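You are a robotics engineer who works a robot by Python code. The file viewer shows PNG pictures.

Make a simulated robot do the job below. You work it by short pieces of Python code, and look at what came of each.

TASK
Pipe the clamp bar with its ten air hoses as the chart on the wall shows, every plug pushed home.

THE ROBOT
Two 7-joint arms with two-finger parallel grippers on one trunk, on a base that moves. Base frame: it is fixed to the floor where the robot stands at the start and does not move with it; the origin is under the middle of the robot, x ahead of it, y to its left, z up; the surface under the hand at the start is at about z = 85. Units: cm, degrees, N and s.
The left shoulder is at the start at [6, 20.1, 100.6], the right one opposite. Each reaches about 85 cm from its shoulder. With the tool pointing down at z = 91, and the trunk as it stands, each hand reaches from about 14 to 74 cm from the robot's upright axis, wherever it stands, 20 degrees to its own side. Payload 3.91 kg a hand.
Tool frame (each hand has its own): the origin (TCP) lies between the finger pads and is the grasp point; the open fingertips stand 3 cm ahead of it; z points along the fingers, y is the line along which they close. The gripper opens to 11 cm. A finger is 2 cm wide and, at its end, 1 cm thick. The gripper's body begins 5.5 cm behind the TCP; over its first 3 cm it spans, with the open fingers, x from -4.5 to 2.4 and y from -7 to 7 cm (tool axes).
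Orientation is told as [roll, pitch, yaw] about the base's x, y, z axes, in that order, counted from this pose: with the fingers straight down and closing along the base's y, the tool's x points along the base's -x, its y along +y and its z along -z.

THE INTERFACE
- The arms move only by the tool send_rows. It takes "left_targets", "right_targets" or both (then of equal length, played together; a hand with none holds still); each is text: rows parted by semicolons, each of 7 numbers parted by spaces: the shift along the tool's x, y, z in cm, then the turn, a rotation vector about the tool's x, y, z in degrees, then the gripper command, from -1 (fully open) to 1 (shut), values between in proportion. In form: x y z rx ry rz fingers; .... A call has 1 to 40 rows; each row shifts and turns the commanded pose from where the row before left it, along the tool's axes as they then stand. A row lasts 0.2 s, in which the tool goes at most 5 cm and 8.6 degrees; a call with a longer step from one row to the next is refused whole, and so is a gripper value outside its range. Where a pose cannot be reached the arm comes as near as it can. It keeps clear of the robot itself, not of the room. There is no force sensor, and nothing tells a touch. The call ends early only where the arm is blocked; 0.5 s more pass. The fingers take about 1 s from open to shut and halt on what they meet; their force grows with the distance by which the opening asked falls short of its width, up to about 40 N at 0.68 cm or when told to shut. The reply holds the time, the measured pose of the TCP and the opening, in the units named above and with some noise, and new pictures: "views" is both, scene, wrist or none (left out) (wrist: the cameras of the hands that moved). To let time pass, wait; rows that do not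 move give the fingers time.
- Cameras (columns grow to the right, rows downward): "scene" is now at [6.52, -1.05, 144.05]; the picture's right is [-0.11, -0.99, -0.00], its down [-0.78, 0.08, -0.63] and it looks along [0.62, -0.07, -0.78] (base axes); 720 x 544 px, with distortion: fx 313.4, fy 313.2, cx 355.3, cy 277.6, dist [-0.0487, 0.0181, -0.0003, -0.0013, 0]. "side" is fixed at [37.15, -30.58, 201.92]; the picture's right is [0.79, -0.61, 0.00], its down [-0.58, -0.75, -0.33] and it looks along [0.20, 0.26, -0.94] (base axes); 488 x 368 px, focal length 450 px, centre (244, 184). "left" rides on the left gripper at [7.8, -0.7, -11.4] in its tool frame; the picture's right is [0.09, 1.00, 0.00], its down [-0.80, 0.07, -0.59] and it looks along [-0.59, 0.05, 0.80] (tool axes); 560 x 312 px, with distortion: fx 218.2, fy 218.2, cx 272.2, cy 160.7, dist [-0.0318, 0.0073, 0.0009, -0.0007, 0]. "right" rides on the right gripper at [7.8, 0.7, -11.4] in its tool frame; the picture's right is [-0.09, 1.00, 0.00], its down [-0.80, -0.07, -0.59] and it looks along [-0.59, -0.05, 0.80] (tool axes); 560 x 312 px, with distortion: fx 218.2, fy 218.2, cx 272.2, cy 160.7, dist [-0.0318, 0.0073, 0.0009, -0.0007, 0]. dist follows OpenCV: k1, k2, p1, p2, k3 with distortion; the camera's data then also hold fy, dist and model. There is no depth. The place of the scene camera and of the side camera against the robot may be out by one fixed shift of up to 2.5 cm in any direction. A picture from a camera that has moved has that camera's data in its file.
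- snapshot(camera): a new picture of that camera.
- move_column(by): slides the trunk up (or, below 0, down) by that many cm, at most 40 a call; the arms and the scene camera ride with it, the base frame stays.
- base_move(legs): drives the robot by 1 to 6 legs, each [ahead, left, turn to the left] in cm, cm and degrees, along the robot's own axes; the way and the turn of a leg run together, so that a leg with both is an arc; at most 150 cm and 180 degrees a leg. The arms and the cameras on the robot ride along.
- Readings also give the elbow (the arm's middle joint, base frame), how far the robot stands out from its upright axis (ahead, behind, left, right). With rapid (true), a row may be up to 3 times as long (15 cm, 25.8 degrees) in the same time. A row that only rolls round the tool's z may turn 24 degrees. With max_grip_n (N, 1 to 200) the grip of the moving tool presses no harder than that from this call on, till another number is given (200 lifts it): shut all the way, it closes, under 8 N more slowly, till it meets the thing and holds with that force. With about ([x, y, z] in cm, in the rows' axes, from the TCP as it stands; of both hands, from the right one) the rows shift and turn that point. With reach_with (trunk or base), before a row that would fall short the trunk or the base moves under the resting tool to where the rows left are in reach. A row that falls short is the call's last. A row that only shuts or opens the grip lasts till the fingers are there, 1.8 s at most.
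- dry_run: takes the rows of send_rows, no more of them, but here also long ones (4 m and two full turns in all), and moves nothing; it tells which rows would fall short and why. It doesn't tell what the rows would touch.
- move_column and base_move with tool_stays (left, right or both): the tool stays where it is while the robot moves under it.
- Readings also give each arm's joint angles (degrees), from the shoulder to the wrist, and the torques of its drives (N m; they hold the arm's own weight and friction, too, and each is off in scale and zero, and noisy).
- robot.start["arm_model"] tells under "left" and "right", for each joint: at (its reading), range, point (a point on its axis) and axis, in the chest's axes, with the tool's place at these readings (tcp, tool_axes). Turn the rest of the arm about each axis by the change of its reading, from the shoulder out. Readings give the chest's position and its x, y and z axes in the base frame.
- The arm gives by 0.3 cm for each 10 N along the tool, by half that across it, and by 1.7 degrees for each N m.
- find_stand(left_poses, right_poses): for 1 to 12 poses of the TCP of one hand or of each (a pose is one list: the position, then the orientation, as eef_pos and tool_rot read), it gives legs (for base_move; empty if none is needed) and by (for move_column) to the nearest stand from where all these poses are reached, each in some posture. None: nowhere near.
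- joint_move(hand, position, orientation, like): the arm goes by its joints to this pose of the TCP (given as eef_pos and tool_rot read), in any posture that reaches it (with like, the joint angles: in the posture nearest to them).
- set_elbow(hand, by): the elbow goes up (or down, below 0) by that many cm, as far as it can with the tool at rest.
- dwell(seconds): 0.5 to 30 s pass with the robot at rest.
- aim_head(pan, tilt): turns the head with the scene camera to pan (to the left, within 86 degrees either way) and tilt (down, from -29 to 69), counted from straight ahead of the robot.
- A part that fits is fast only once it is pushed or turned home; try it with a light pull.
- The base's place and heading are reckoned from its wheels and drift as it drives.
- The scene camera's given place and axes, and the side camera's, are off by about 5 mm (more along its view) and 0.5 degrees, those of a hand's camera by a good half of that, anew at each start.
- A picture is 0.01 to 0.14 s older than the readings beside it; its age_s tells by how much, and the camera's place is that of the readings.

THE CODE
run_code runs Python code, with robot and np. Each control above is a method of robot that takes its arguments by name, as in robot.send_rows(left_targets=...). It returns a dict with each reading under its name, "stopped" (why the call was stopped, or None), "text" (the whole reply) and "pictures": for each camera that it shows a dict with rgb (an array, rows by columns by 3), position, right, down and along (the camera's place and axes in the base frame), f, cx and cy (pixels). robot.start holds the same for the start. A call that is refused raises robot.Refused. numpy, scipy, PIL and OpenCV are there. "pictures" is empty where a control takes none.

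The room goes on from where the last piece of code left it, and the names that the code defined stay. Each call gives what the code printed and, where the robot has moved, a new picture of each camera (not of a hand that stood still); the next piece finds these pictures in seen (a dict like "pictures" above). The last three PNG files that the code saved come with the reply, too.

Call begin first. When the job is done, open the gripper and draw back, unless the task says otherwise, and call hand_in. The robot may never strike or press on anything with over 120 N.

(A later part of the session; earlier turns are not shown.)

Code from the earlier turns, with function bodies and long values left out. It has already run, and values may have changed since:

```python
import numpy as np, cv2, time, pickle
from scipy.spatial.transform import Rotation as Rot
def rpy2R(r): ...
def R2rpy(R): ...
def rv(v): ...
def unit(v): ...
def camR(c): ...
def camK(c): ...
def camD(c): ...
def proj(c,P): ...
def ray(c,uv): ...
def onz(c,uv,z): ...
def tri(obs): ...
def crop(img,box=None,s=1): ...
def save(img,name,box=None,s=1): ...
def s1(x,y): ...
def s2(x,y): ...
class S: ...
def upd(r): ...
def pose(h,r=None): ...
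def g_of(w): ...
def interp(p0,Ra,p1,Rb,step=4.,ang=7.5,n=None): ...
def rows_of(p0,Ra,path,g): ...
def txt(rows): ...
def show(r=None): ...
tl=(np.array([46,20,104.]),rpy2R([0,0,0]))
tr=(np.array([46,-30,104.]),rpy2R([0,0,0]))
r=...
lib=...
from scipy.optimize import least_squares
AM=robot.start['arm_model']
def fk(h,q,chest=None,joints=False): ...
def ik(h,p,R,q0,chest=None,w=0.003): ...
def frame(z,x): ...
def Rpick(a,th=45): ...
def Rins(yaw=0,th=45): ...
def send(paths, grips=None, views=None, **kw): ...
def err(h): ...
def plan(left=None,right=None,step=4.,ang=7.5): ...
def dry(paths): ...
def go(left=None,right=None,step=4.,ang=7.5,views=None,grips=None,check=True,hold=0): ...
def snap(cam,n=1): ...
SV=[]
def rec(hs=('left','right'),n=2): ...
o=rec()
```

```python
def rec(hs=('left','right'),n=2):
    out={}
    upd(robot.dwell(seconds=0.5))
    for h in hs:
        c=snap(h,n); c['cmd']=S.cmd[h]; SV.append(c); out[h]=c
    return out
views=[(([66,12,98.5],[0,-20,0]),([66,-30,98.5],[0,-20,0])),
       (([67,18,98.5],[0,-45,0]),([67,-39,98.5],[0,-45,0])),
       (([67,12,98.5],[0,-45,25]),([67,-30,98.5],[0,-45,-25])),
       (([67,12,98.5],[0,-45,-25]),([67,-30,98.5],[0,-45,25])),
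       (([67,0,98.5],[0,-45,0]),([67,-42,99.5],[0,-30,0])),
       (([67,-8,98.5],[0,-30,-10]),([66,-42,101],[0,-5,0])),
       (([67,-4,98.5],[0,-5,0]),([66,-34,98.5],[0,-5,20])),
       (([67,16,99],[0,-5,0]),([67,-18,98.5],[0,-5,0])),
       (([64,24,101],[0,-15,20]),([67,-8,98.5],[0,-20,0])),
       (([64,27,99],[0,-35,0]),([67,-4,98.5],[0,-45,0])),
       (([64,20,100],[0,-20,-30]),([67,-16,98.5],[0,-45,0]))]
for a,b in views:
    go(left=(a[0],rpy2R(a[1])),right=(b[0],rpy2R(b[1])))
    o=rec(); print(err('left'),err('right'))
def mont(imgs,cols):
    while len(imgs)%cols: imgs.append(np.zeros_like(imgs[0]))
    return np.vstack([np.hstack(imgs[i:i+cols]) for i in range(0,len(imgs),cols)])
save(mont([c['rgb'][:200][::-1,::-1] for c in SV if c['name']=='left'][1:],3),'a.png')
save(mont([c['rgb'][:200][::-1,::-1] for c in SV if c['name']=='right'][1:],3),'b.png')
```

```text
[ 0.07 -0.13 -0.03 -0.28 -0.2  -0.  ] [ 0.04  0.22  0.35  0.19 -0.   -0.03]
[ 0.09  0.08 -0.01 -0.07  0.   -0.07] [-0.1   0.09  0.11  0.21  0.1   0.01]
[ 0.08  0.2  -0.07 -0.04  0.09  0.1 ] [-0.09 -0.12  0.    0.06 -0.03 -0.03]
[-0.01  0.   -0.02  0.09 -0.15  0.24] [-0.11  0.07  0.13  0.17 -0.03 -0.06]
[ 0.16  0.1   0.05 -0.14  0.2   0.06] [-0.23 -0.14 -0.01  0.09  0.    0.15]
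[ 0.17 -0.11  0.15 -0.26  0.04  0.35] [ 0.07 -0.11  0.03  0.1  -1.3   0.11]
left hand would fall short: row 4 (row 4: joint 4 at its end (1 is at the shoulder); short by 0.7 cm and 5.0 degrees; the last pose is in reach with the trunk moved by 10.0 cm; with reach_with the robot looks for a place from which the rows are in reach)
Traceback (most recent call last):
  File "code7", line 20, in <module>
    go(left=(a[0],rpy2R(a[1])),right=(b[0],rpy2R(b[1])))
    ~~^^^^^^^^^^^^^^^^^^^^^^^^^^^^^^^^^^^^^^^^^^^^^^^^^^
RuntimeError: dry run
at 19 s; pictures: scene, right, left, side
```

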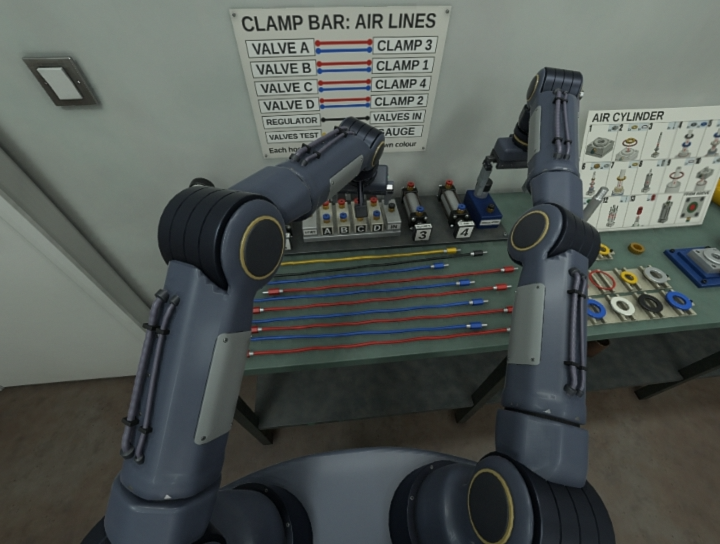

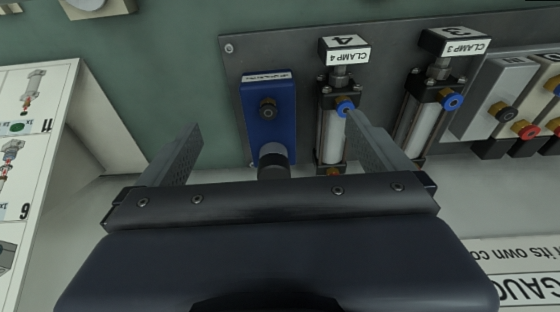

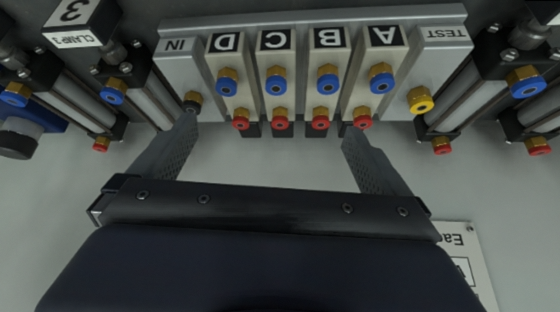

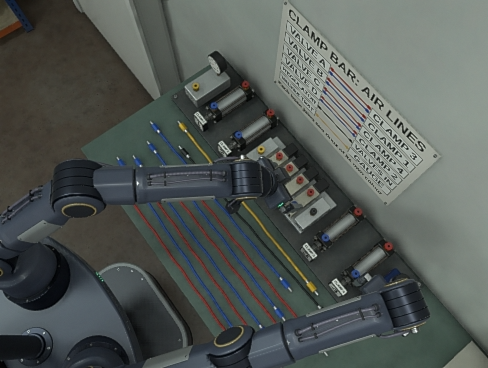

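```python
show()
views=[(([65,0,98.5],[0,-15,0]),([65,-34,98.5],[0,-15,20])),
       (([67,16,99],[0,-10,0]),([67,-18,98.5],[0,-10,0])),
       (([64,24,101],[0,-15,20]),([67,-8,98.5],[0,-20,0])),
       (([64,27,99],[0,-35,0]),([67,-4,98.5],[0,-45,0])),
       (([64,20,100],[0,-20,-30]),([67,-16,98.5],[0,-45,0]))]
for a,b in views:
    go(left=(a[0],rpy2R(a[1])),right=(b[0],rpy2R(b[1])))
    o=rec(); print(err('left'),err('right'))
def mont(imgs,cols):
    imgs=list(imgs)
    while len(imgs)%cols: imgs.append(np.zeros_like(imgs[0]))
    return np.vstack([np.hstack(imgs[i:i+cols]) for i in range(0,len(imgs),cols)])
save(mont([c['rgb'][:200][::-1,::-1] for c in SV if c['name']=='left'][1:],3),'a.png')
save(mont([c['rgb'][:200][::-1,::-1] for c in SV if c['name']=='right'][1:],3),'b.png')
show()
```

```text
left [67.17, -8.11, 98.65] [-0.3, -30.0, -9.5] open 11.0 q [-34.9, 61.4, -10.5, 48.2, -21.3, 53.1, 26.7]
right [66.07, -42.11, 101.03] [0.1, -6.3, 0.1] open 11.01 q [13.1, 64.4, 7.5, 1.4, -25.8, 102.3, -19.9]
t 19.0 chest [0.2, -0.14, 100.38]
[ 0.08 -0.2   0.12 -0.   -0.1  -0.1 ] [-0.02 -0.13 -0.02 -0.13 -1.33  0.14]
[-0.11  0.12  0.09 -0.1  -0.2   0.18] [ 0.01  0.12 -0.02  0.   -1.1   0.2 ]
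[-0.18  0.14  0.03 -0.12  0.06 -0.13] [-0.1   0.26 -0.17 -0.09 -1.1  -0.04]
[-0.04  0.09 -0.2  -0.25  0.2   0.23] [-0.03  0.21 -0.12  0.07 -1.3  -0.03]
[-0.02  0.04  0.03 -0.02 -0.22  0.23] [ 0.1   0.07 -0.04  0.07 -1.3  -0.03]
left [63.98, 20.04, 100.03] [0.1, -20.2, -29.8] open 11.0 q [-1.8, 39.2, 3.5, 64.6, -14.8, 60.0, -23.1]
right [67.1, -15.93, 98.46] [0.1, -46.3, -0.1] open 11.01 q [-15.1, 37.4, -7.7, 85.6, -55.6, 20.7, 48.9]
t 29.1 chest [0.19, -0.02, 100.47]
at 29 s; pictures: scene, right, left, side, a.png, b.png
```

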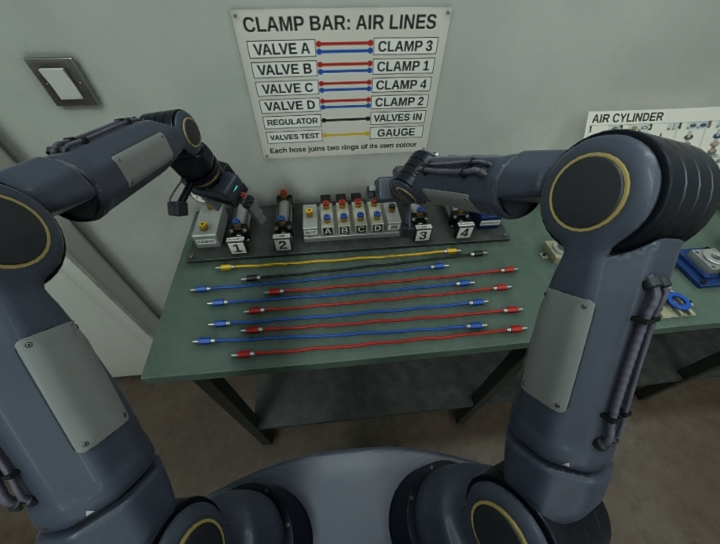

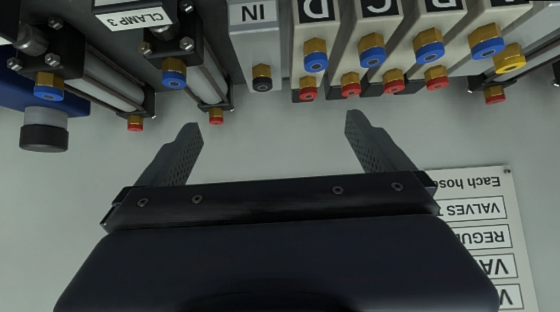

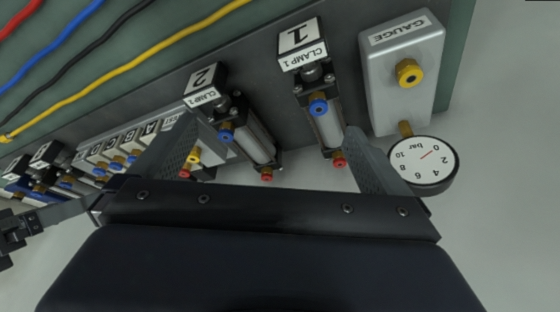

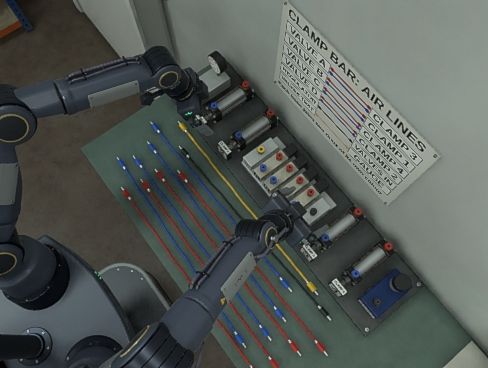

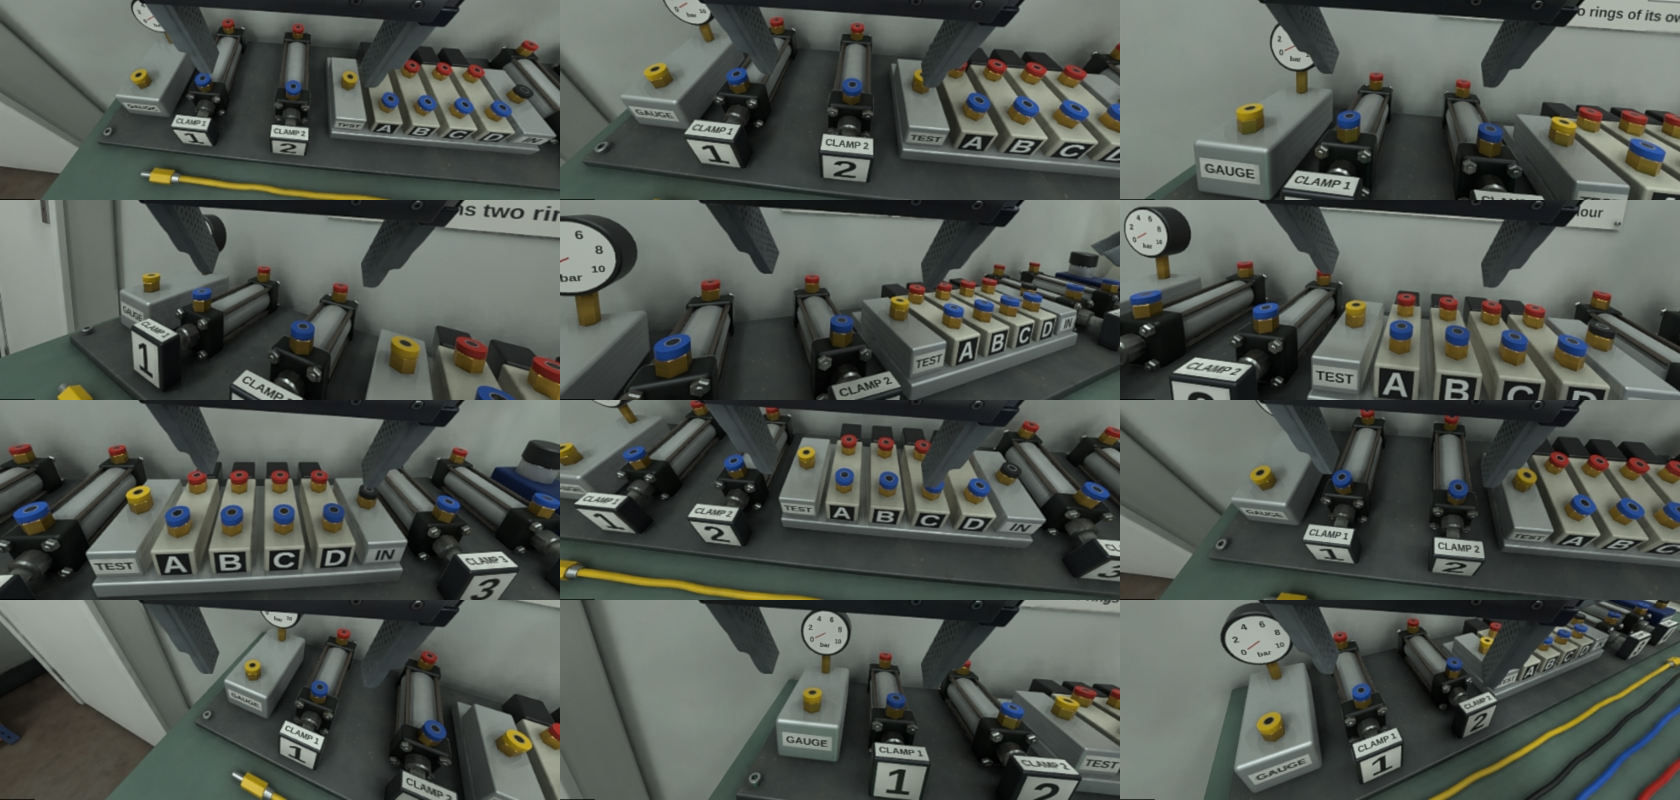

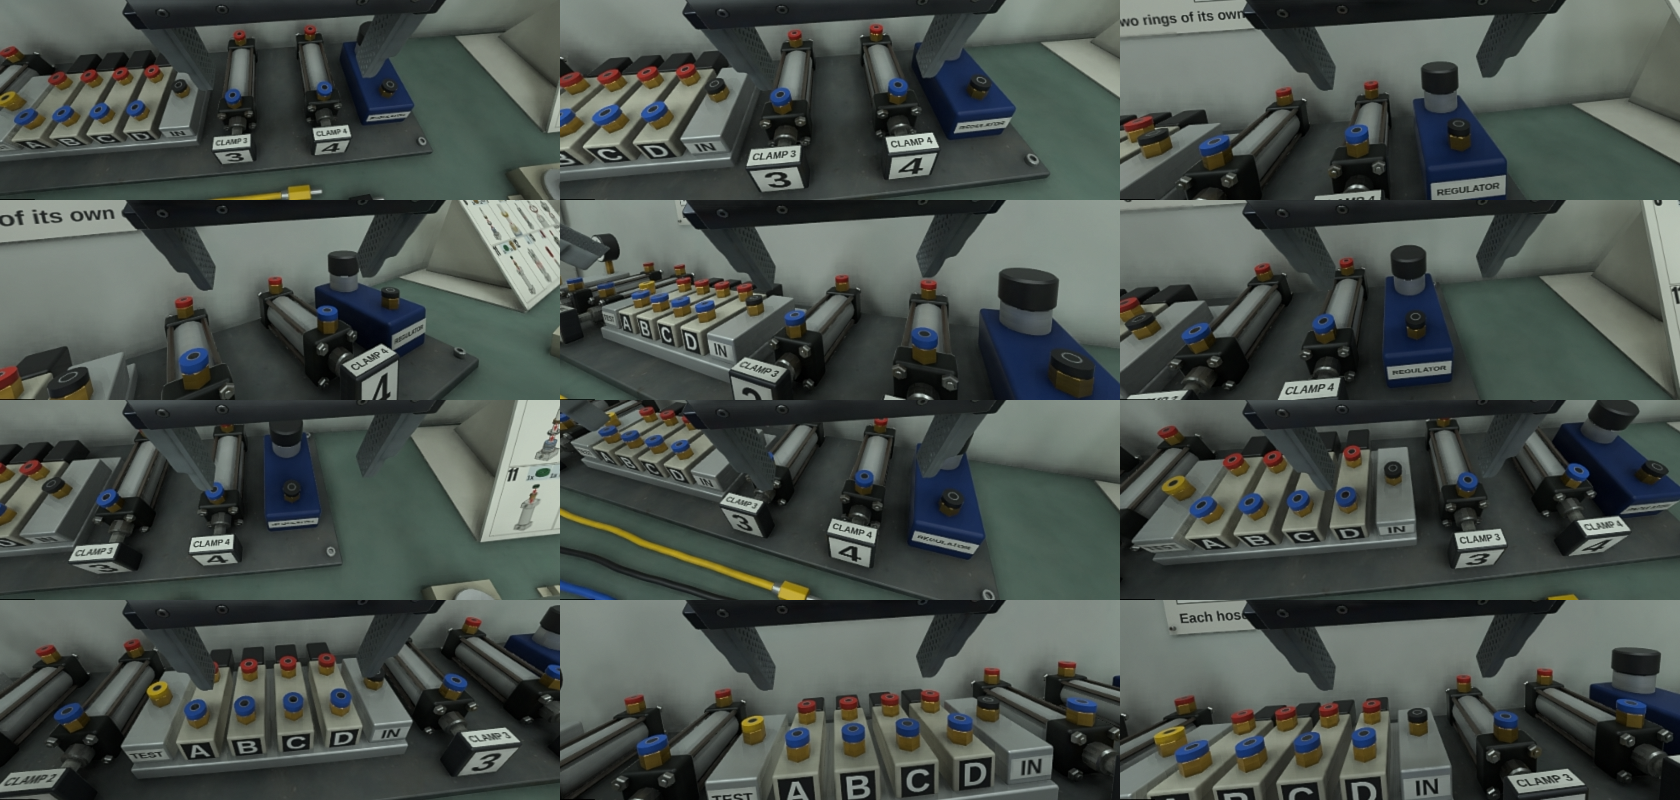

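```python
def sync(h): S.cmd[h]=pose(h)
sync('right')
def z25(p,s=2.5): return ((p[0]+.5)/s-.5,(p[1]+.5)/s-.5)
Lc=dict(zip('2b 2r 1b 1r gauge test Ab Bb Cb Db in Dr Cr Br 3r'.split(),[(667,283),(654,427),(893,299),(829,440),(1053,311),(525,307),(423,249),(330,241),(238,235),(146,229),(88,272),(208,321),(289,327),(369,332),(72,385)]))
Rc=dict(zip('reg 4b 4r 3b 3r in Db Cb Bb Ab test Dr Cr Br Ar'.split(),[(424,286),(588,281),(624,425),(818,261),(801,412),(953,286),(1060,229),(1153,221),(1245,214),(1338,208),(1388,253),(1020,321),(1098,315),(1177,310),(1257,303)]))
for k in Lc:
    if k in Rc: print(k,tri([(SV[2],z25(Lc[k])),(SV[3],z25(Rc[k]))]))
```

```text
test (array([71.2 ,  4.67, 91.65]), [array([ 0. , -0.5]), array([-0. ,  0.5])])
Ab (array([68.45,  0.29, 91.56]), [array([-0., -0.]), array([-0.,  0.])])
Bb (array([68.4 , -3.94, 91.56]), [array([-0. , -0.1]), array([-0. ,  0.1])])
Cb (array([68.42, -8.12, 91.55]), [array([-0. , -0.3]), array([-0. ,  0.3])])
Db (array([ 68.49, -12.35,  91.51]), [array([-0.1, -0.4]), array([-0. ,  0.4])])
in (array([ 71.13, -16.64,  91.63]), [array([-0. , -0.1]), array([0. , 0.1])])
Dr (array([ 73.84, -12.33,  91.52]), [array([-0. , -0.1]), array([0. , 0.1])])
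Cr (array([73.89, -8.14, 91.47]), [array([-0. , -0.2]), array([0. , 0.2])])
Br (array([73.89, -3.94, 91.46]), [array([-0. ,  0.2]), array([-0. , -0.2])])
3r (array([ 79.8 , -23.58,  91.49]), [array([-0.,  0.]), array([-0., -0.])])
at 29 s; pictures: none, as the robot has not moved
```

```python
PT={}
for k in set(Lc)|set(Rc):
    ps=[onz(SV[2],z25(Lc[k]),91.55)] if k in Lc else []
    if k in Rc: ps.append(onz(SV[3],z25(Rc[k]),91.55))
    PT[k]=np.mean(ps,0)
names='gauge 1b 1r 2b 2r test Ab Ar Bb Br Cb Cr Db Dr in 3b 3r 4b 4r reg'.split()
for k in names: print(k,PT[k])
def patch(c,P,half=1.6,res=0.04,u=(0,-1,0),v=(-1,0,0),img=None):
    n=int(round(half/res)); g=np.arange(-n,n+1)*res
    U,V=np.meshgrid(g,g)
    X=np.array(P)+U[...,None]*np.array(u)+V[...,None]*np.array(v)
    uv=proj(c,X.reshape(-1,3)).reshape(2*n+1,2*n+1,2).astype(np.float32)
    return cv2.remap(c['rgb'] if img is None else img,uv[...,0],uv[...,1],cv2.INTER_CUBIC)
def visible(c,P):
    d=np.array(P)-c['position']; uv=proj(c,P)
    return d@c['along']>0.55*np.linalg.norm(d) and 10<uv[0]<550 and 8<uv[1]<185
for h,f in(('left','a.png'),('right','b.png')):
    rows=[]
    for c in SV[2:]:
        if c['name']!=h: continue
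        rows.append(np.hstack([patch(c,PT[k]) if visible(c,PT[k]) else np.zeros((81,81,3),np.uint8) for k in names]))
    im=np.vstack(rows); im[40::81,40::81]=255; save(im,f)
```

```text
gauge [68.88 30.9  91.55]
1b [69.04 22.68 91.55]
1r [79.88 22.59 91.55]
2b [69.25 11.61 91.55]
2r [79.81 11.53 91.55]
test [71.27  4.69 91.55]
Ab [68.46  0.29 91.55]
Ar [73.77  0.13 91.55]
Bb [68.4  -3.94 91.55]
Br [73.81 -3.95 91.55]
Cb [68.42 -8.14 91.55]
Cr [73.81 -8.16 91.55]
Db [ 68.47 -12.36  91.55]
Dr [ 73.81 -12.34  91.55]
in [ 71.19 -16.68  91.55]
3b [ 69.1  -23.51  91.55]
3r [ 79.73 -23.54  91.55]
4b [ 69.12 -34.59  91.55]
4r [ 79.73 -34.57  91.55]
reg [ 68.55 -42.58  91.55]
at 29 s; pictures: a.png, b.png
```

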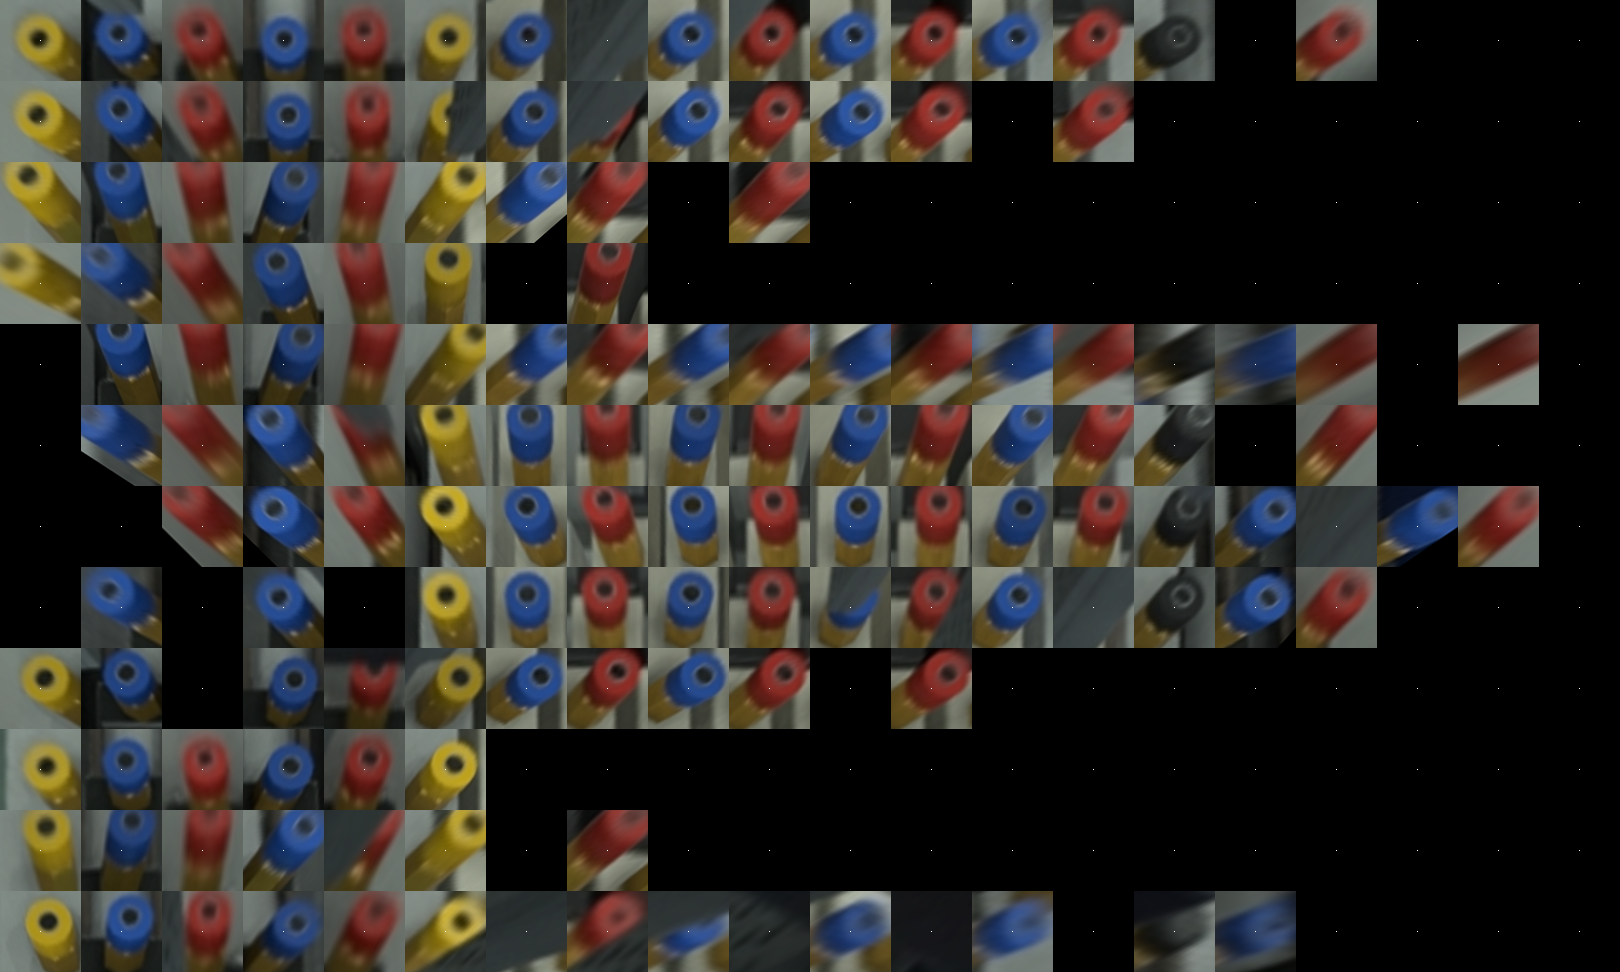

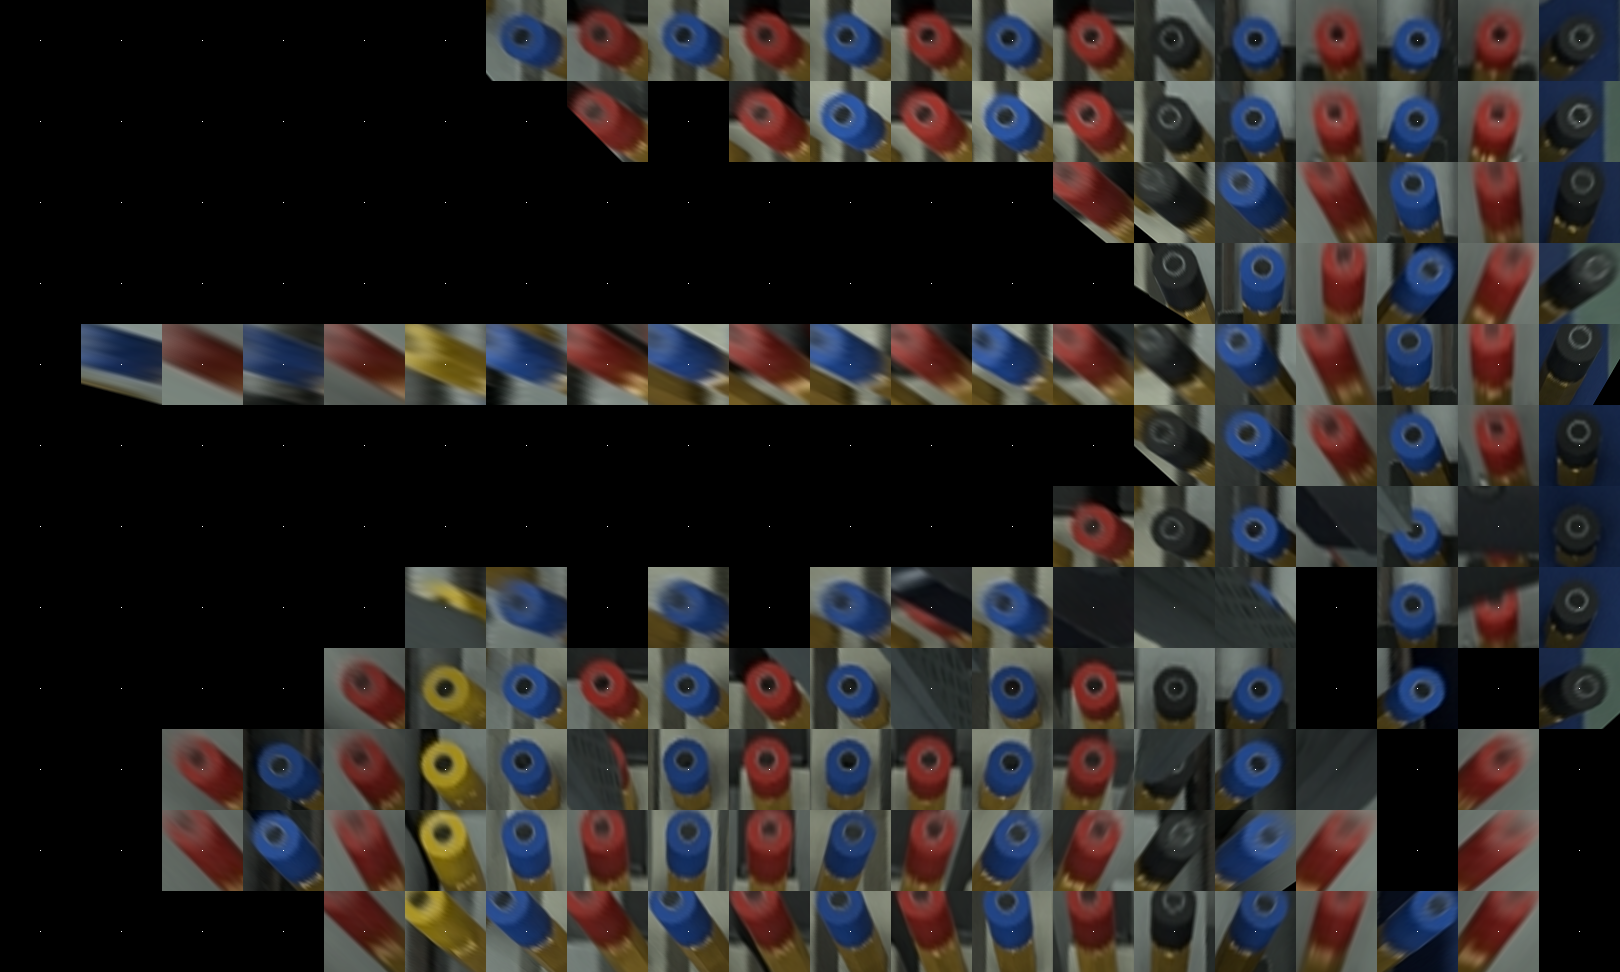

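```python
lib = r'''
def colscore(im,col):
    im=im.astype(np.float32); r,g,b=im[...,0],im[...,1],im[...,2]
    if col=='r': return r-np.maximum(g,b)
    if col=='b': return b-r
    if col=='y': return (r+g)/2-b
    return (r+g+b)/3
def pcol(k): return {'gauge':'y','test':'y','in':'k','reg':'k'}.get(k,k[-1])
def findhole(c,P,col,search=1.5,res=0.04):
    half=search+0.8
    im=patch(c,P,half,res); s=colscore(im,col)
    n=int(round(0.68/res)); g=np.arange(-n,n+1)*res; rr=np.hypot(*np.meshgrid(g,g))
    if col=='k': T=np.exp(-((rr-0.36)/0.11)**2)
    else: T=1/(1+np.exp(-(rr-0.40)/0.07))
    M=(rr<=0.68).astype(np.float32)
    T=(T-(T*M).sum()/M.sum())*M; T=(T/np.sqrt((T*T).sum())).astype(np.float32)
    num=cv2.filter2D(s,-1,T); m1=cv2.filter2D(s,-1,M); m2=cv2.filter2D(s*s,-1,M)
    ncc=num/np.sqrt(np.maximum(m2-m1*m1/M.sum(),0)+M.sum()*(2 if col=='k' else 9))
    N=(len(s)-1)//2; G=np.arange(-N,N+1)*res; U,V=np.meshgrid(G,G)
    ok=np.hypot(U,V)<search
    if col!='k': ok&=(m1/M.sum()>25)
    else: ok&=(m1/M.sum()<75)
    q=np.where(ok,ncc,-1); i,j=np.unravel_index(q.argmax(),q.shape)
    if q[i,j]<0: return None,0
    def sub(a,b,d): return 0.5*(a-d)/(a-2*b+d) if a-2*b+d<0 else 0
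    di=sub(*ncc[i-1:i+2,j]); dj=sub(*ncc[i,j-1:j+2])
    X=np.array(P)+np.array([-(G[i]+di*res),-(G[j]+dj*res),0])
    return proj(c,X),q[i,j]
def toolcam(c):
    p,R=c['tool']; return R.T@(c['position']-p),camR(c)@R
'''
open('lib4.py','w').write(lib); exec(lib)
for h in('left','right'):
    T=[toolcam(c) for c in SV if c['name']==h]
    print(h,np.array([t[0] for t in T]).mean(0),np.array([t[0] for t in T]).std(0),np.array([t[1] for t in T]).std(0).max())
OBS=[]
for i,c in enumerate(SV):
    if i<2: continue
    for k in names:
        P=PT[k]+[0,0,0.3]
        if not visible(c,P): continue
        d=P-c['position']; D=np.linalg.norm(d)
        if D>32 or -d[2]/D<0.3: continue
        uv,q=findhole(c,P,pcol(k))
        if q>0.7: OBS.append((i,k,uv,q))
print(len(OBS))
def corr(c,x):
    # x: shift(3) in tool axes and rotation (deg) in tool axes
    p,R=c['tool']; d=dict(c); d['position']=c['position']+R@x[:3]
    M=camR(c)@R@rv(x[3:6]).T@R.T; d['right'],d['down'],d['along']=M
    return d
def ba(OBS):
    x0=np.r_[np.zeros(12),np.concatenate([PT[k] for k in names])]
    ids=sorted({o[0] for o in OBS})
    def f(x):
        P=x[12:].reshape(-1,3); out=[]
        for i in ids:
            c=corr(SV[i],x[:6] if SV[i]['name']=='left' else x[6:12])
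            oo=[o for o in OBS if o[0]==i]
            out.append((proj(c,[P[names.index(o[1])] for o in oo])-[o[2] for o in oo]).ravel())
        return np.r_[np.concatenate(out),x[:12]*0.3]
    s=least_squares(f,x0,loss='soft_l1',f_scale=0.5)
    return s
s=ba(OBS); res=s.fun[:-12].reshape(-1,2)
print(s.x[:6],s.x[6:12],np.median(np.abs(res),0),res.std(0))
for k,p in zip(names,s.x[12:].reshape(-1,3)): print(k,p,sum(o[1]==k for o in OBS))
for i in sorted({o[0] for o in OBS}):
    m=np.array([o[0]==i for o in OBS]); print(i,SV[i]['name'],m.sum(),res[m].mean(0),res[m].std(0))
```

```text
left [  7.78  -0.68 -11.36] [0.06 0.1  0.07] 0.001575543466830379
right [  7.76   0.8  -11.45] [0.09 0.07 0.09] 0.0013866955504386982
162
[ 0.29  0.1  -0.33  0.26 -0.28 -0.1 ] [ 0.08 -0.06 -0.6   0.22 -0.15 -0.02] [0.45 0.53] [0.75 0.93]
gauge [68.57 30.54 92.2 ] 6
1b [68.99 22.52 92.19] 11
1r [80.51 22.48 91.73] 2
2b [69.01 11.44 92.17] 14
2r [80.37 12.61 89.02] 0
test [71.09  4.48 92.2 ] 15
Ab [68.38  0.18 92.2 ] 12
Ar [73.83  0.15 92.16] 8
Bb [68.34 -4.04 92.23] 10
Br [73.75 -4.07 92.24] 9
Cb [68.29 -8.25 92.25] 8
Cr [73.71 -8.25 92.25] 8
Db [ 68.31 -12.45  92.27] 9
Dr [ 73.66 -12.47  92.29] 7
in [ 71.01 -16.79  92.25] 11
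3b [ 68.93 -23.66  92.25] 13
3r [ 82.74 -22.99  90.39] 1
4b [ 68.85 -34.64  92.37] 9
4r [ 82.2  -35.23  90.72] 1
reg [ 68.48 -42.63  92.32] 8
2 left 5 [-1.29  0.62] [0.05 0.17]
3 right 5 [ 0.42 -0.33] [0.28 0.07]
4 left 8 [-0.28  1.07] [0.11 0.24]
5 right 10 [-0.2   0.41] [0.21 0.29]
6 left 6 [-0.43  0.26] [0.15 0.21]
7 right 4 [-0.01  0.42] [0.76 0.49]
8 left 4 [-0.06  0.65] [0.36 0.14]
9 right 4 [1.11 0.98] [0.46 0.32]
10 left 4 [-0.12 -1.07] [0.21 0.23]
11 right 4 [-0.42 -1.79] [0.99 0.6 ]
12 left 12 [0.16 0.22] [0.18 0.2 ]
13 right 3 [ 0.58 -0.45] [0.17 0.26]
14 left 12 [ 0.67 -0.18] [0.48 0.1 ]
15 right 2 [0.08 1.06] [0.05 0.05]
16 left 11 [-0.94 -0.3 ] [0.33 0.1 ]
17 right 2 [-0.26 -0.41] [0.01 0.19]
18 left 8 [ 1.53 -1.35] [0.48 0.09]
19 right 11 [0.55 0.33] [0.5  0.16]
20 left 5 [0.56 0.98] [0.34 0.25]
21 right 10 [-0.69 -0.5 ] [0.3  0.16]
22 left 4 [ 0.52 -1.27] [0.19 0.19]
23 right 12 [0.36 0.74] [0.53 0.23]
24 left 5 [-0.52 -0.16] [0.22 0.13]
25 right 11 [-0.43 -2.18] [0.34 0.64]
at 29 s; pictures: none, as the robot has not moved
```

```python
NOM={}
for h in('left','right'):
    T=[toolcam(c) for c in SV if c['name']==h]
    u,_,vt=np.linalg.svd(np.mean([t[1] for t in T],0))
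    NOM[h]=(np.mean([t[0] for t in T],0),u@vt)
def fromtool(c,p,R):
    t,M=NOM[c['name']]; d=dict(c); d['position']=p+R@t; d['right'],d['down'],d['along']=M@R.T; d['tool']=(p,R); return d
def camtool(c):
    t,M=NOM[c['name']]; R=camR(c).T@M; return c['position']-R@t,R
Pb=dict(zip(names,s.x[12:].reshape(-1,3)))
for k in('1r','2r','3r','4r'): Pb[k]=Pb[k[0]+'b']+[11,0,0]
PT=Pb; X0=s.x[:12].copy()
OBS=[]
for i,c in enumerate(SV):
    if i<2: continue
    cc=corr(c,X0[:6] if c['name']=='left' else X0[6:])
    for k in names:
        P=PT[k]
        if not visible(cc,P): continue
        d=P-cc['position']; D=np.linalg.norm(d)
        if D>32 or -d[2]/D<0.27: continue
        uv,q=findhole(cc,P,pcol(k),search=0.9)
        if q>(0.5 if k in('1r','2r','3r','4r') else 0.65) and np.linalg.norm(uv-proj(cc,P))<4: OBS.append((i,k,uv,q))
print(len(OBS))
SV0=list(SV)
for mode in('cam','eef','cmd','avg'):
    SV=[]
    for i,c in enumerate(SV0):
        if mode=='cam' or i<4: SV.append(c)
        elif mode=='eef': SV.append(fromtool(c,*c['tool']))
        elif mode=='cmd': SV.append(fromtool(c,*c['cmd']) if not(c['name']=='right' and i>=15) else c)
        else:
            a=camtool(c); SV.append(fromtool(c,(a[0]+c['tool'][0])/2,a[1]))
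    s=ba(OBS); res=s.fun[:-12].reshape(-1,2)
    L=np.array([SV[o[0]]['name']=='left' for o in OBS])
    print(mode,s.x[:6],s.x[6:12],res[L].std(0),res[~L].std(0))
SV=SV0
for i,c in enumerate(SV):
    if i>=4:
        a=camtool(c); print(i,c['name'],a[0]-c['cmd'][0],c['tool'][0]-c['cmd'][0],np.degrees(Rot.from_matrix(a[1]@c['cmd'][1].T).as_rotvec()),np.degrees(Rot.from_matrix(c['tool'][1]@c['cmd'][1].T).as_rotvec()))
```

```text
169
cam [ 0.31  0.11 -0.32  0.26 -0.4  -0.11] [ 0.09 -0.05 -0.6   0.23 -0.19 -0.02] [0.81 0.75] [0.66 1.08]
eef [ 0.21  0.13 -0.38  0.28  0.1  -0.13] [-0.01 -0.07 -0.67  0.22  0.2  -0.16] [0.48 0.45] [0.54 0.5 ]
cmd [ 0.23  0.27 -0.22  0.44 -0.4   0.31] [ 0.21 -0.12 -0.5  -0.16 -0.33 -0.08] [1.14 0.56] [0.91 1.32]
avg [ 0.27  0.12 -0.35  0.26 -0.15 -0.13] [ 0.08 -0.06 -0.61  0.21 -0.11 -0.09] [0.49 0.48] [0.49 0.69]
4 left [-0.01 -0.14 -0.11] [ 0.07 -0.13 -0.03] [-0.29 -0.08 -0.01] [-0.28 -0.2  -0.  ]
5 right [0.01 0.2  0.17] [0.04 0.22 0.35] [ 0.3  -0.02  0.07] [ 0.19 -0.   -0.03]
6 left [ 0.08  0.17 -0.06] [ 0.09  0.08 -0.01] [ 0.04 -0.04 -0.15] [-0.07  0.   -0.07]
7 right [-0.13  0.06  0.15] [-0.1   0.09  0.11] [ 0.19  0.07 -0.03] [0.21 0.1  0.01]
8 left [ 0.11  0.18 -0.08] [ 0.08  0.2  -0.07] [-0.09  0.08 -0.07] [-0.04  0.09  0.1 ]
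9 right [-0.18 -0.08 -0.  ] [-0.09 -0.12  0.  ] [ 0.17 -0.17 -0.11] [ 0.06 -0.03 -0.03]
10 left [-0.01  0.11  0.09] [-0.01  0.   -0.02] [ 0.14 -0.14  0.21] [ 0.09 -0.15  0.24]
11 right [0.03 0.12 0.17] [-0.11  0.07  0.13] [ 0.04 -0.   -0.03] [ 0.17 -0.03 -0.06]
12 left [ 0.05 -0.01  0.05] [0.16 0.1  0.05] [-0.15  0.12  0.26] [-0.14  0.2   0.06]
13 right [-0.13 -0.13 -0.05] [-0.23 -0.14 -0.01] [0.08 0.15 0.09] [0.09 0.   0.15]
14 left [ 0.25 -0.2   0.09] [ 0.17 -0.11  0.15] [-0.24  0.02  0.35] [-0.26  0.04  0.35]
15 right [-0.04 -0.02 -0.08] [ 0.07 -0.11  0.03] [-0.01 -1.23  0.13] [ 0.1  -1.3   0.11]
16 left [ 0.12 -0.15 -0.01] [ 0.08 -0.2   0.12] [-0.06 -0.05 -0.14] [-0.  -0.1 -0.1]
17 right [ 0.02 -0.02 -0.04] [-0.02 -0.13 -0.02] [-0.16 -1.45  0.11] [-0.13 -1.33  0.14]
18 left [ 0.03 -0.06  0.13] [-0.11  0.12  0.09] [-0.05 -0.27  0.11] [-0.1  -0.2   0.18]
19 right [-0.08 -0.    0.01] [ 0.01  0.12 -0.02] [-0.05 -1.12  0.08] [ 0.  -1.1  0.2]
20 left [-0.22  0.02  0.03] [-0.18  0.14  0.03] [-0.11  0.08 -0.14] [-0.12  0.06 -0.13]
21 right [-0.02  0.29 -0.16] [-0.1   0.26 -0.17] [-0.09 -1.15  0.08] [-0.09 -1.1  -0.04]
22 left [-0.04  0.1  -0.  ] [-0.04  0.09 -0.2 ] [-0.21  0.02  0.29] [-0.25  0.2   0.23]
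23 right [-0.06  0.09 -0.14] [-0.03  0.21 -0.12] [ 0.05 -1.28 -0.03] [ 0.07 -1.3  -0.03]
24 left [0.04 0.1  0.  ] [-0.02  0.04  0.03] [ 0.03 -0.18  0.22] [-0.02 -0.22  0.23]
25 right [0.16 0.02 0.05] [ 0.1   0.07 -0.04] [ 0.12 -1.2  -0.  ] [ 0.07 -1.3  -0.03]
at 29 s; pictures: none, as the robot has not moved
```

```python
SV=[fromtool(c,*c['tool']) for c in SV0]
ids=sorted({o[0] for o in OBS})
def ba2(OBS):
    x0=np.r_[X0,np.concatenate([PT[k] for k in names]),np.zeros(6*len(ids))]
    G={i:[o for o in OBS if o[0]==i] for i in ids}
    def f(x):
        P=x[12:72].reshape(-1,3); D=x[72:].reshape(-1,6); out=[]
        for j,i in enumerate(ids):
            c=corr(SV[i],(x[:6] if SV[i]['name']=='left' else x[6:12])+D[j])
            oo=G[i]
            out.append((proj(c,[P[names.index(o[1])] for o in oo])-[o[2] for o in oo]).ravel()/0.2)
        return np.r_[np.concatenate(out),x[:12]/0.4,(D/[.03,.03,.03,.06,.06,.06]).ravel(),(P[:,2]-P[:,2].mean())/0.05]
    return least_squares(f,x0,loss='soft_l1',f_scale=1.5)
s=ba2(OBS); n=2*len(OBS)
cov=np.linalg.inv(s.jac.T@s.jac); sd=np.sqrt(np.diag(cov))
print(s.x[:12],sd[:12],(s.fun[:n]*.2).std(),s.x[72:].reshape(-1,6).std(0))
for j,k in enumerate(names): print(k,s.x[12+3*j:15+3*j],sd[12+3*j:15+3*j],sum(o[1]==k for o in OBS))
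PT=dict(zip(names,s.x[12:72].reshape(-1,3))); XC={'left':s.x[:6],'right':s.x[6:12]}
def snap(cam,n=1):
    cs=[robot.snapshot(camera=cam)['pictures'][cam] for i in range(n)]
    c=dict(cs[-1]); c['rgb']=np.mean([k['rgb'] for k in cs],0).round().astype(np.uint8); c['name']=cam
    if cam in('left','right'): c=corr(fromtool(c,*pose(cam)),XC[cam])
    return c
ims=[]
for i in(22,23):
    c=corr(SV[i],XC[SV[i]['name']]); p,R=c['tool']
    for sgn in(-1,1):
        im=patch(c,p+R@[0,5.5*sgn,0],4,0.02,R[:,0],R[:,2]).copy()
        for a in range(0,401,50): 
            im[a,::4]=(255,255,0); im[::4,a]=(255,255,0)
        im[200,:]=(255,0,0); im[:,200]=(255,0,0); ims.append(im)
save(np.hstack(ims),'a.png')
```

```text
[ 0.23  0.12 -0.36  0.2  -0.14 -0.1   0.06 -0.11 -0.62  0.06 -0.08 -0.13] [0.04 0.04 0.04 0.04 0.09 0.04 0.04 0.04 0.04 0.04 0.09 0.04] 0.060082254718368026 [0.02 0.03 0.04 0.04 0.03 0.03]
gauge [68.53 30.52 92.24] [0.05 0.05 0.04] 6
1b [68.93 22.51 92.25] [0.04 0.04 0.04] 11
1r [79.76 22.51 92.23] [0.07 0.05 0.05] 4
2b [68.94 11.49 92.25] [0.03 0.04 0.04] 14
2r [79.76 11.48 92.24] [0.1  0.05 0.05] 2
test [71.05  4.58 92.24] [0.03 0.04 0.04] 14
Ab [68.34  0.27 92.25] [0.03 0.04 0.04] 12
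Ar [73.77  0.26 92.24] [0.04 0.04 0.04] 9
Bb [68.35 -3.94 92.25] [0.03 0.04 0.04] 10
Br [73.76 -3.96 92.24] [0.04 0.04 0.04] 9
Cb [68.35 -8.16 92.25] [0.03 0.04 0.04] 8
Cr [73.76 -8.17 92.24] [0.04 0.04 0.04] 7
Db [ 68.35 -12.37  92.26] [0.03 0.04 0.04] 9
Dr [ 73.75 -12.38  92.25] [0.04 0.04 0.04] 7
in [ 71.05 -16.7   92.25] [0.03 0.04 0.04] 11
3b [ 68.93 -23.61  92.27] [0.03 0.04 0.04] 13
3r [ 79.77 -23.62  92.23] [0.1  0.05 0.05] 2
4b [ 68.94 -34.64  92.27] [0.04 0.04 0.04] 10
4r [ 79.77 -34.68  92.25] [0.08 0.05 0.05] 3
reg [ 68.56 -42.7   92.25] [0.04 0.05 0.04] 8
at 29 s; pictures: a.png
```

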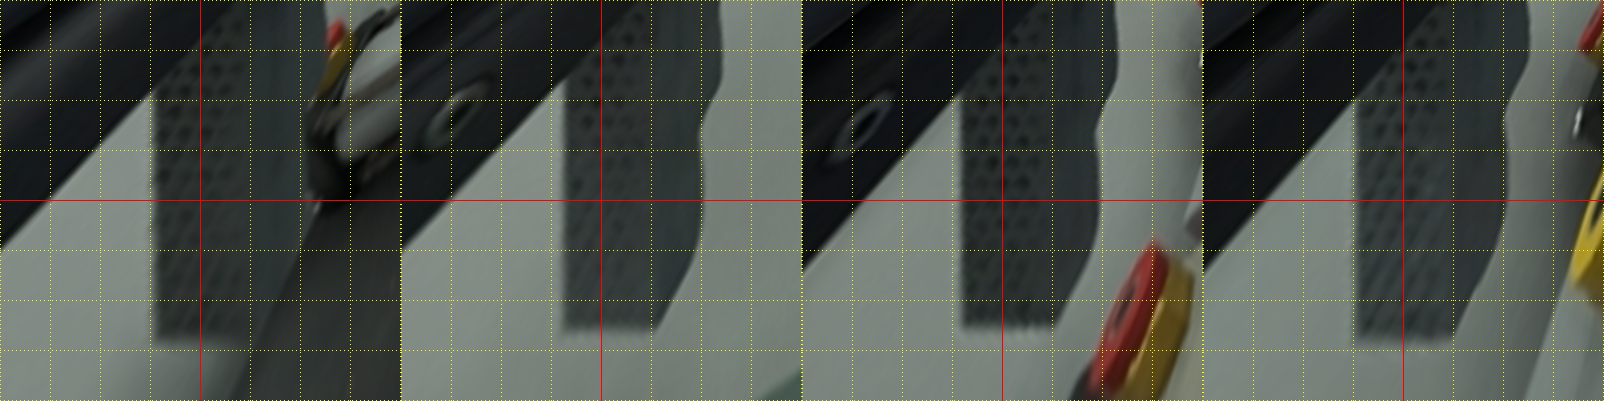

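```python
pickle.dump((PT,XC,NOM),open('cal.pkl','wb'))
go(left=([50,20,104],rpy2R([0,-10,0])),right=([50,-30,104],rpy2R([0,-10,0])))
go(left=([46,21,97],Rpick([0,1,0])),right=([46,-35,97],Rpick([0,-1,0])))
PV=[]
def look(hs=('left','right'),n=2,wait=0.5):
    upd(robot.dwell(seconds=wait))
    return {h:snap(h,n) for h in hs}
o=look(); PV+=o.values(); show(); print(err('left'),err('right'))
save(o['left']['rgb'],'a.png',(0,0,560,230),2.5); save(o['right']['rgb'],'b.png',(0,0,560,230),2.5)
```

```text
left [45.97, 21.09, 96.81] [-0.1, 45.0, -89.9] open 11.0 q [-22.3, 37.0, 0.2, 96.3, -56.9, 88.0, -42.1]
right [45.86, -34.96, 97.18] [0.1, 45.1, 90.0] open 11.01 q [2.2, 27.6, 9.5, 101.2, -70.2, 82.0, -51.3]
t 35.1 chest [0.18, -0.14, 100.52]
[-0.03  0.09 -0.19 -0.    0.07  0.17] [-0.14  0.04  0.18 -0.1   0.07 -0.07]
at 35 s; pictures: scene, right, left, side, a.png, b.png
```

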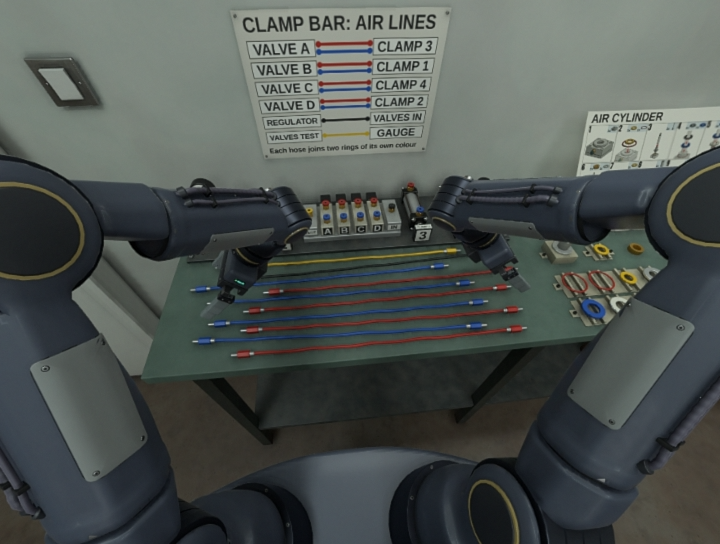

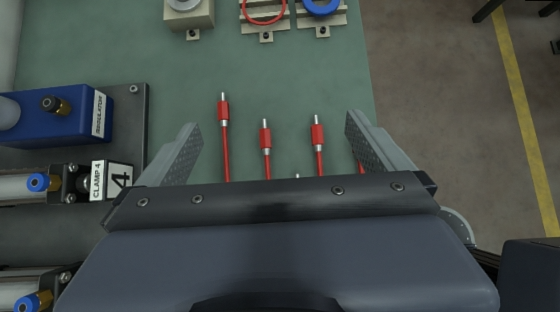

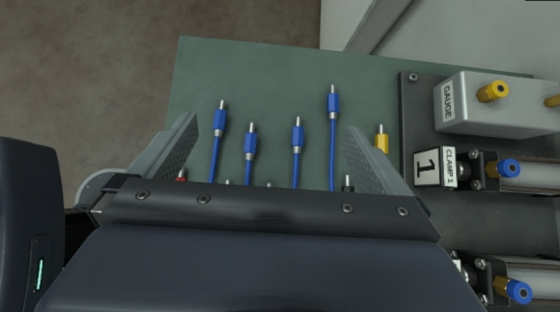

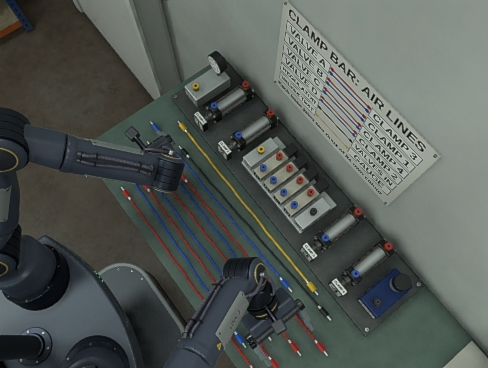

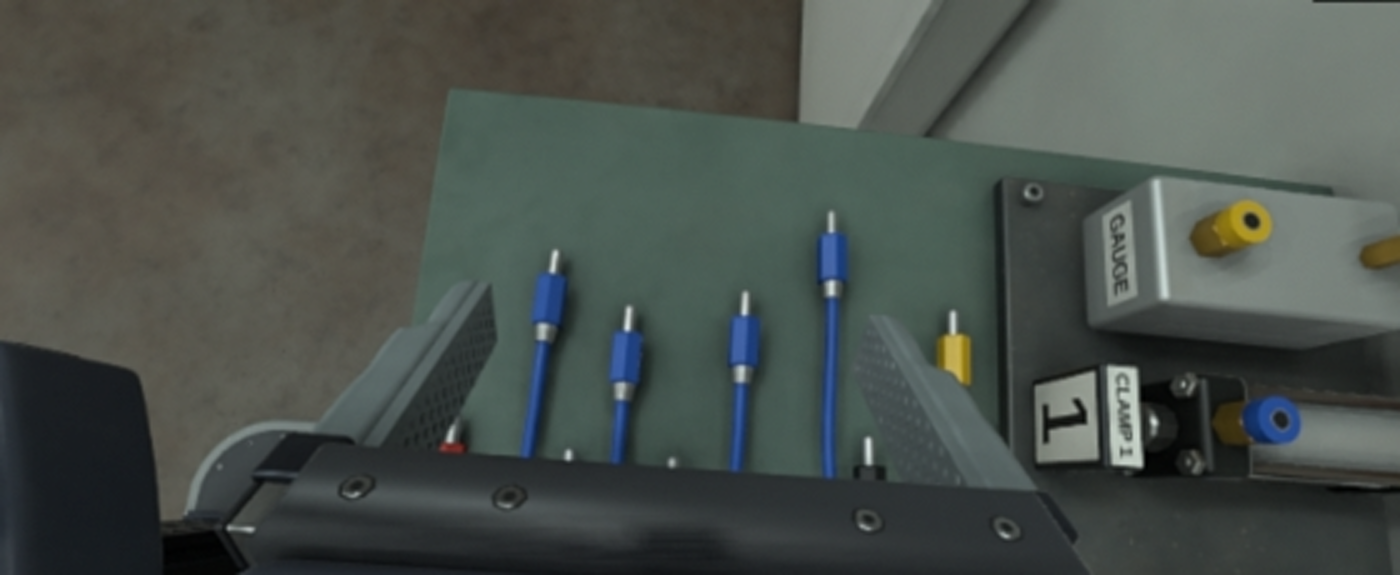

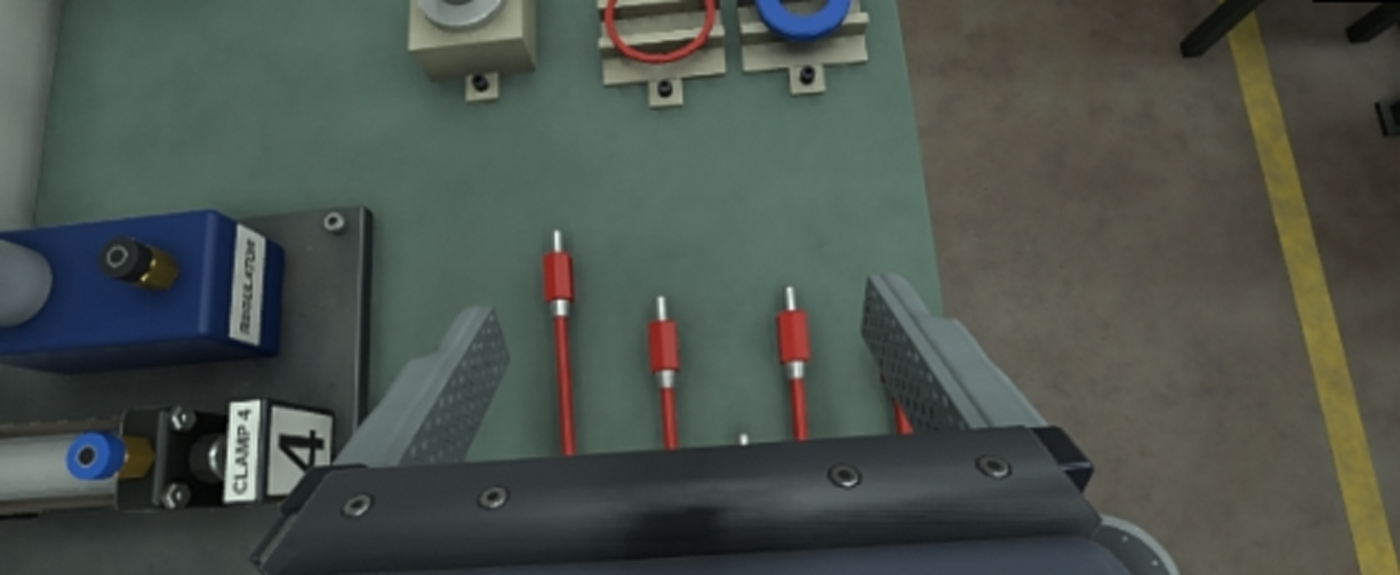

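```python
go(left=([52,12,97],None),right=([52,-27,97],None)); PV+=look().values()
go(left=([39,12,95],None),right=([39,-29,95],None)); PV+=look().values()
ims=[]
def grid(im,P,half,res,step=1):
    im=im.copy(); n=(len(im)-1)//2
    for v in np.arange(np.ceil((P[0]-half)/step)*step,P[0]+half,step):
        i=int(round(n-(v-P[0])/res))
        if 0<=i<len(im): im[i,::6]=(255,255,0); cv2.putText(im,'%g'%v,(0,i),0,0.4,(255,255,255))
    for v in np.arange(np.ceil((P[1]-half)/step)*step,P[1]+half,step):
        i=int(round(n-(v-P[1])/res))
        if 0<=i<len(im): im[::6,i]=(255,255,0); cv2.putText(im,'%g'%v,(i,10),0,0.4,(255,255,255))
    return im
SC=[corr(c,XC[c['name']]) for c in SV]
for h,f,Pc in(('left','a.png',[47,21,86.3]),('right','b.png',[47,-35,86.3])):
    cs=[c for c in PV if c['name']==h]+[SC[0 if h=='left' else 1]]
    save(mont([grid(patch(c,Pc,14,0.05),Pc,14,0.05,2) for c in cs],2),f)
```

```text
at 38 s; pictures: scene, right, left, side, a.png, b.png
```

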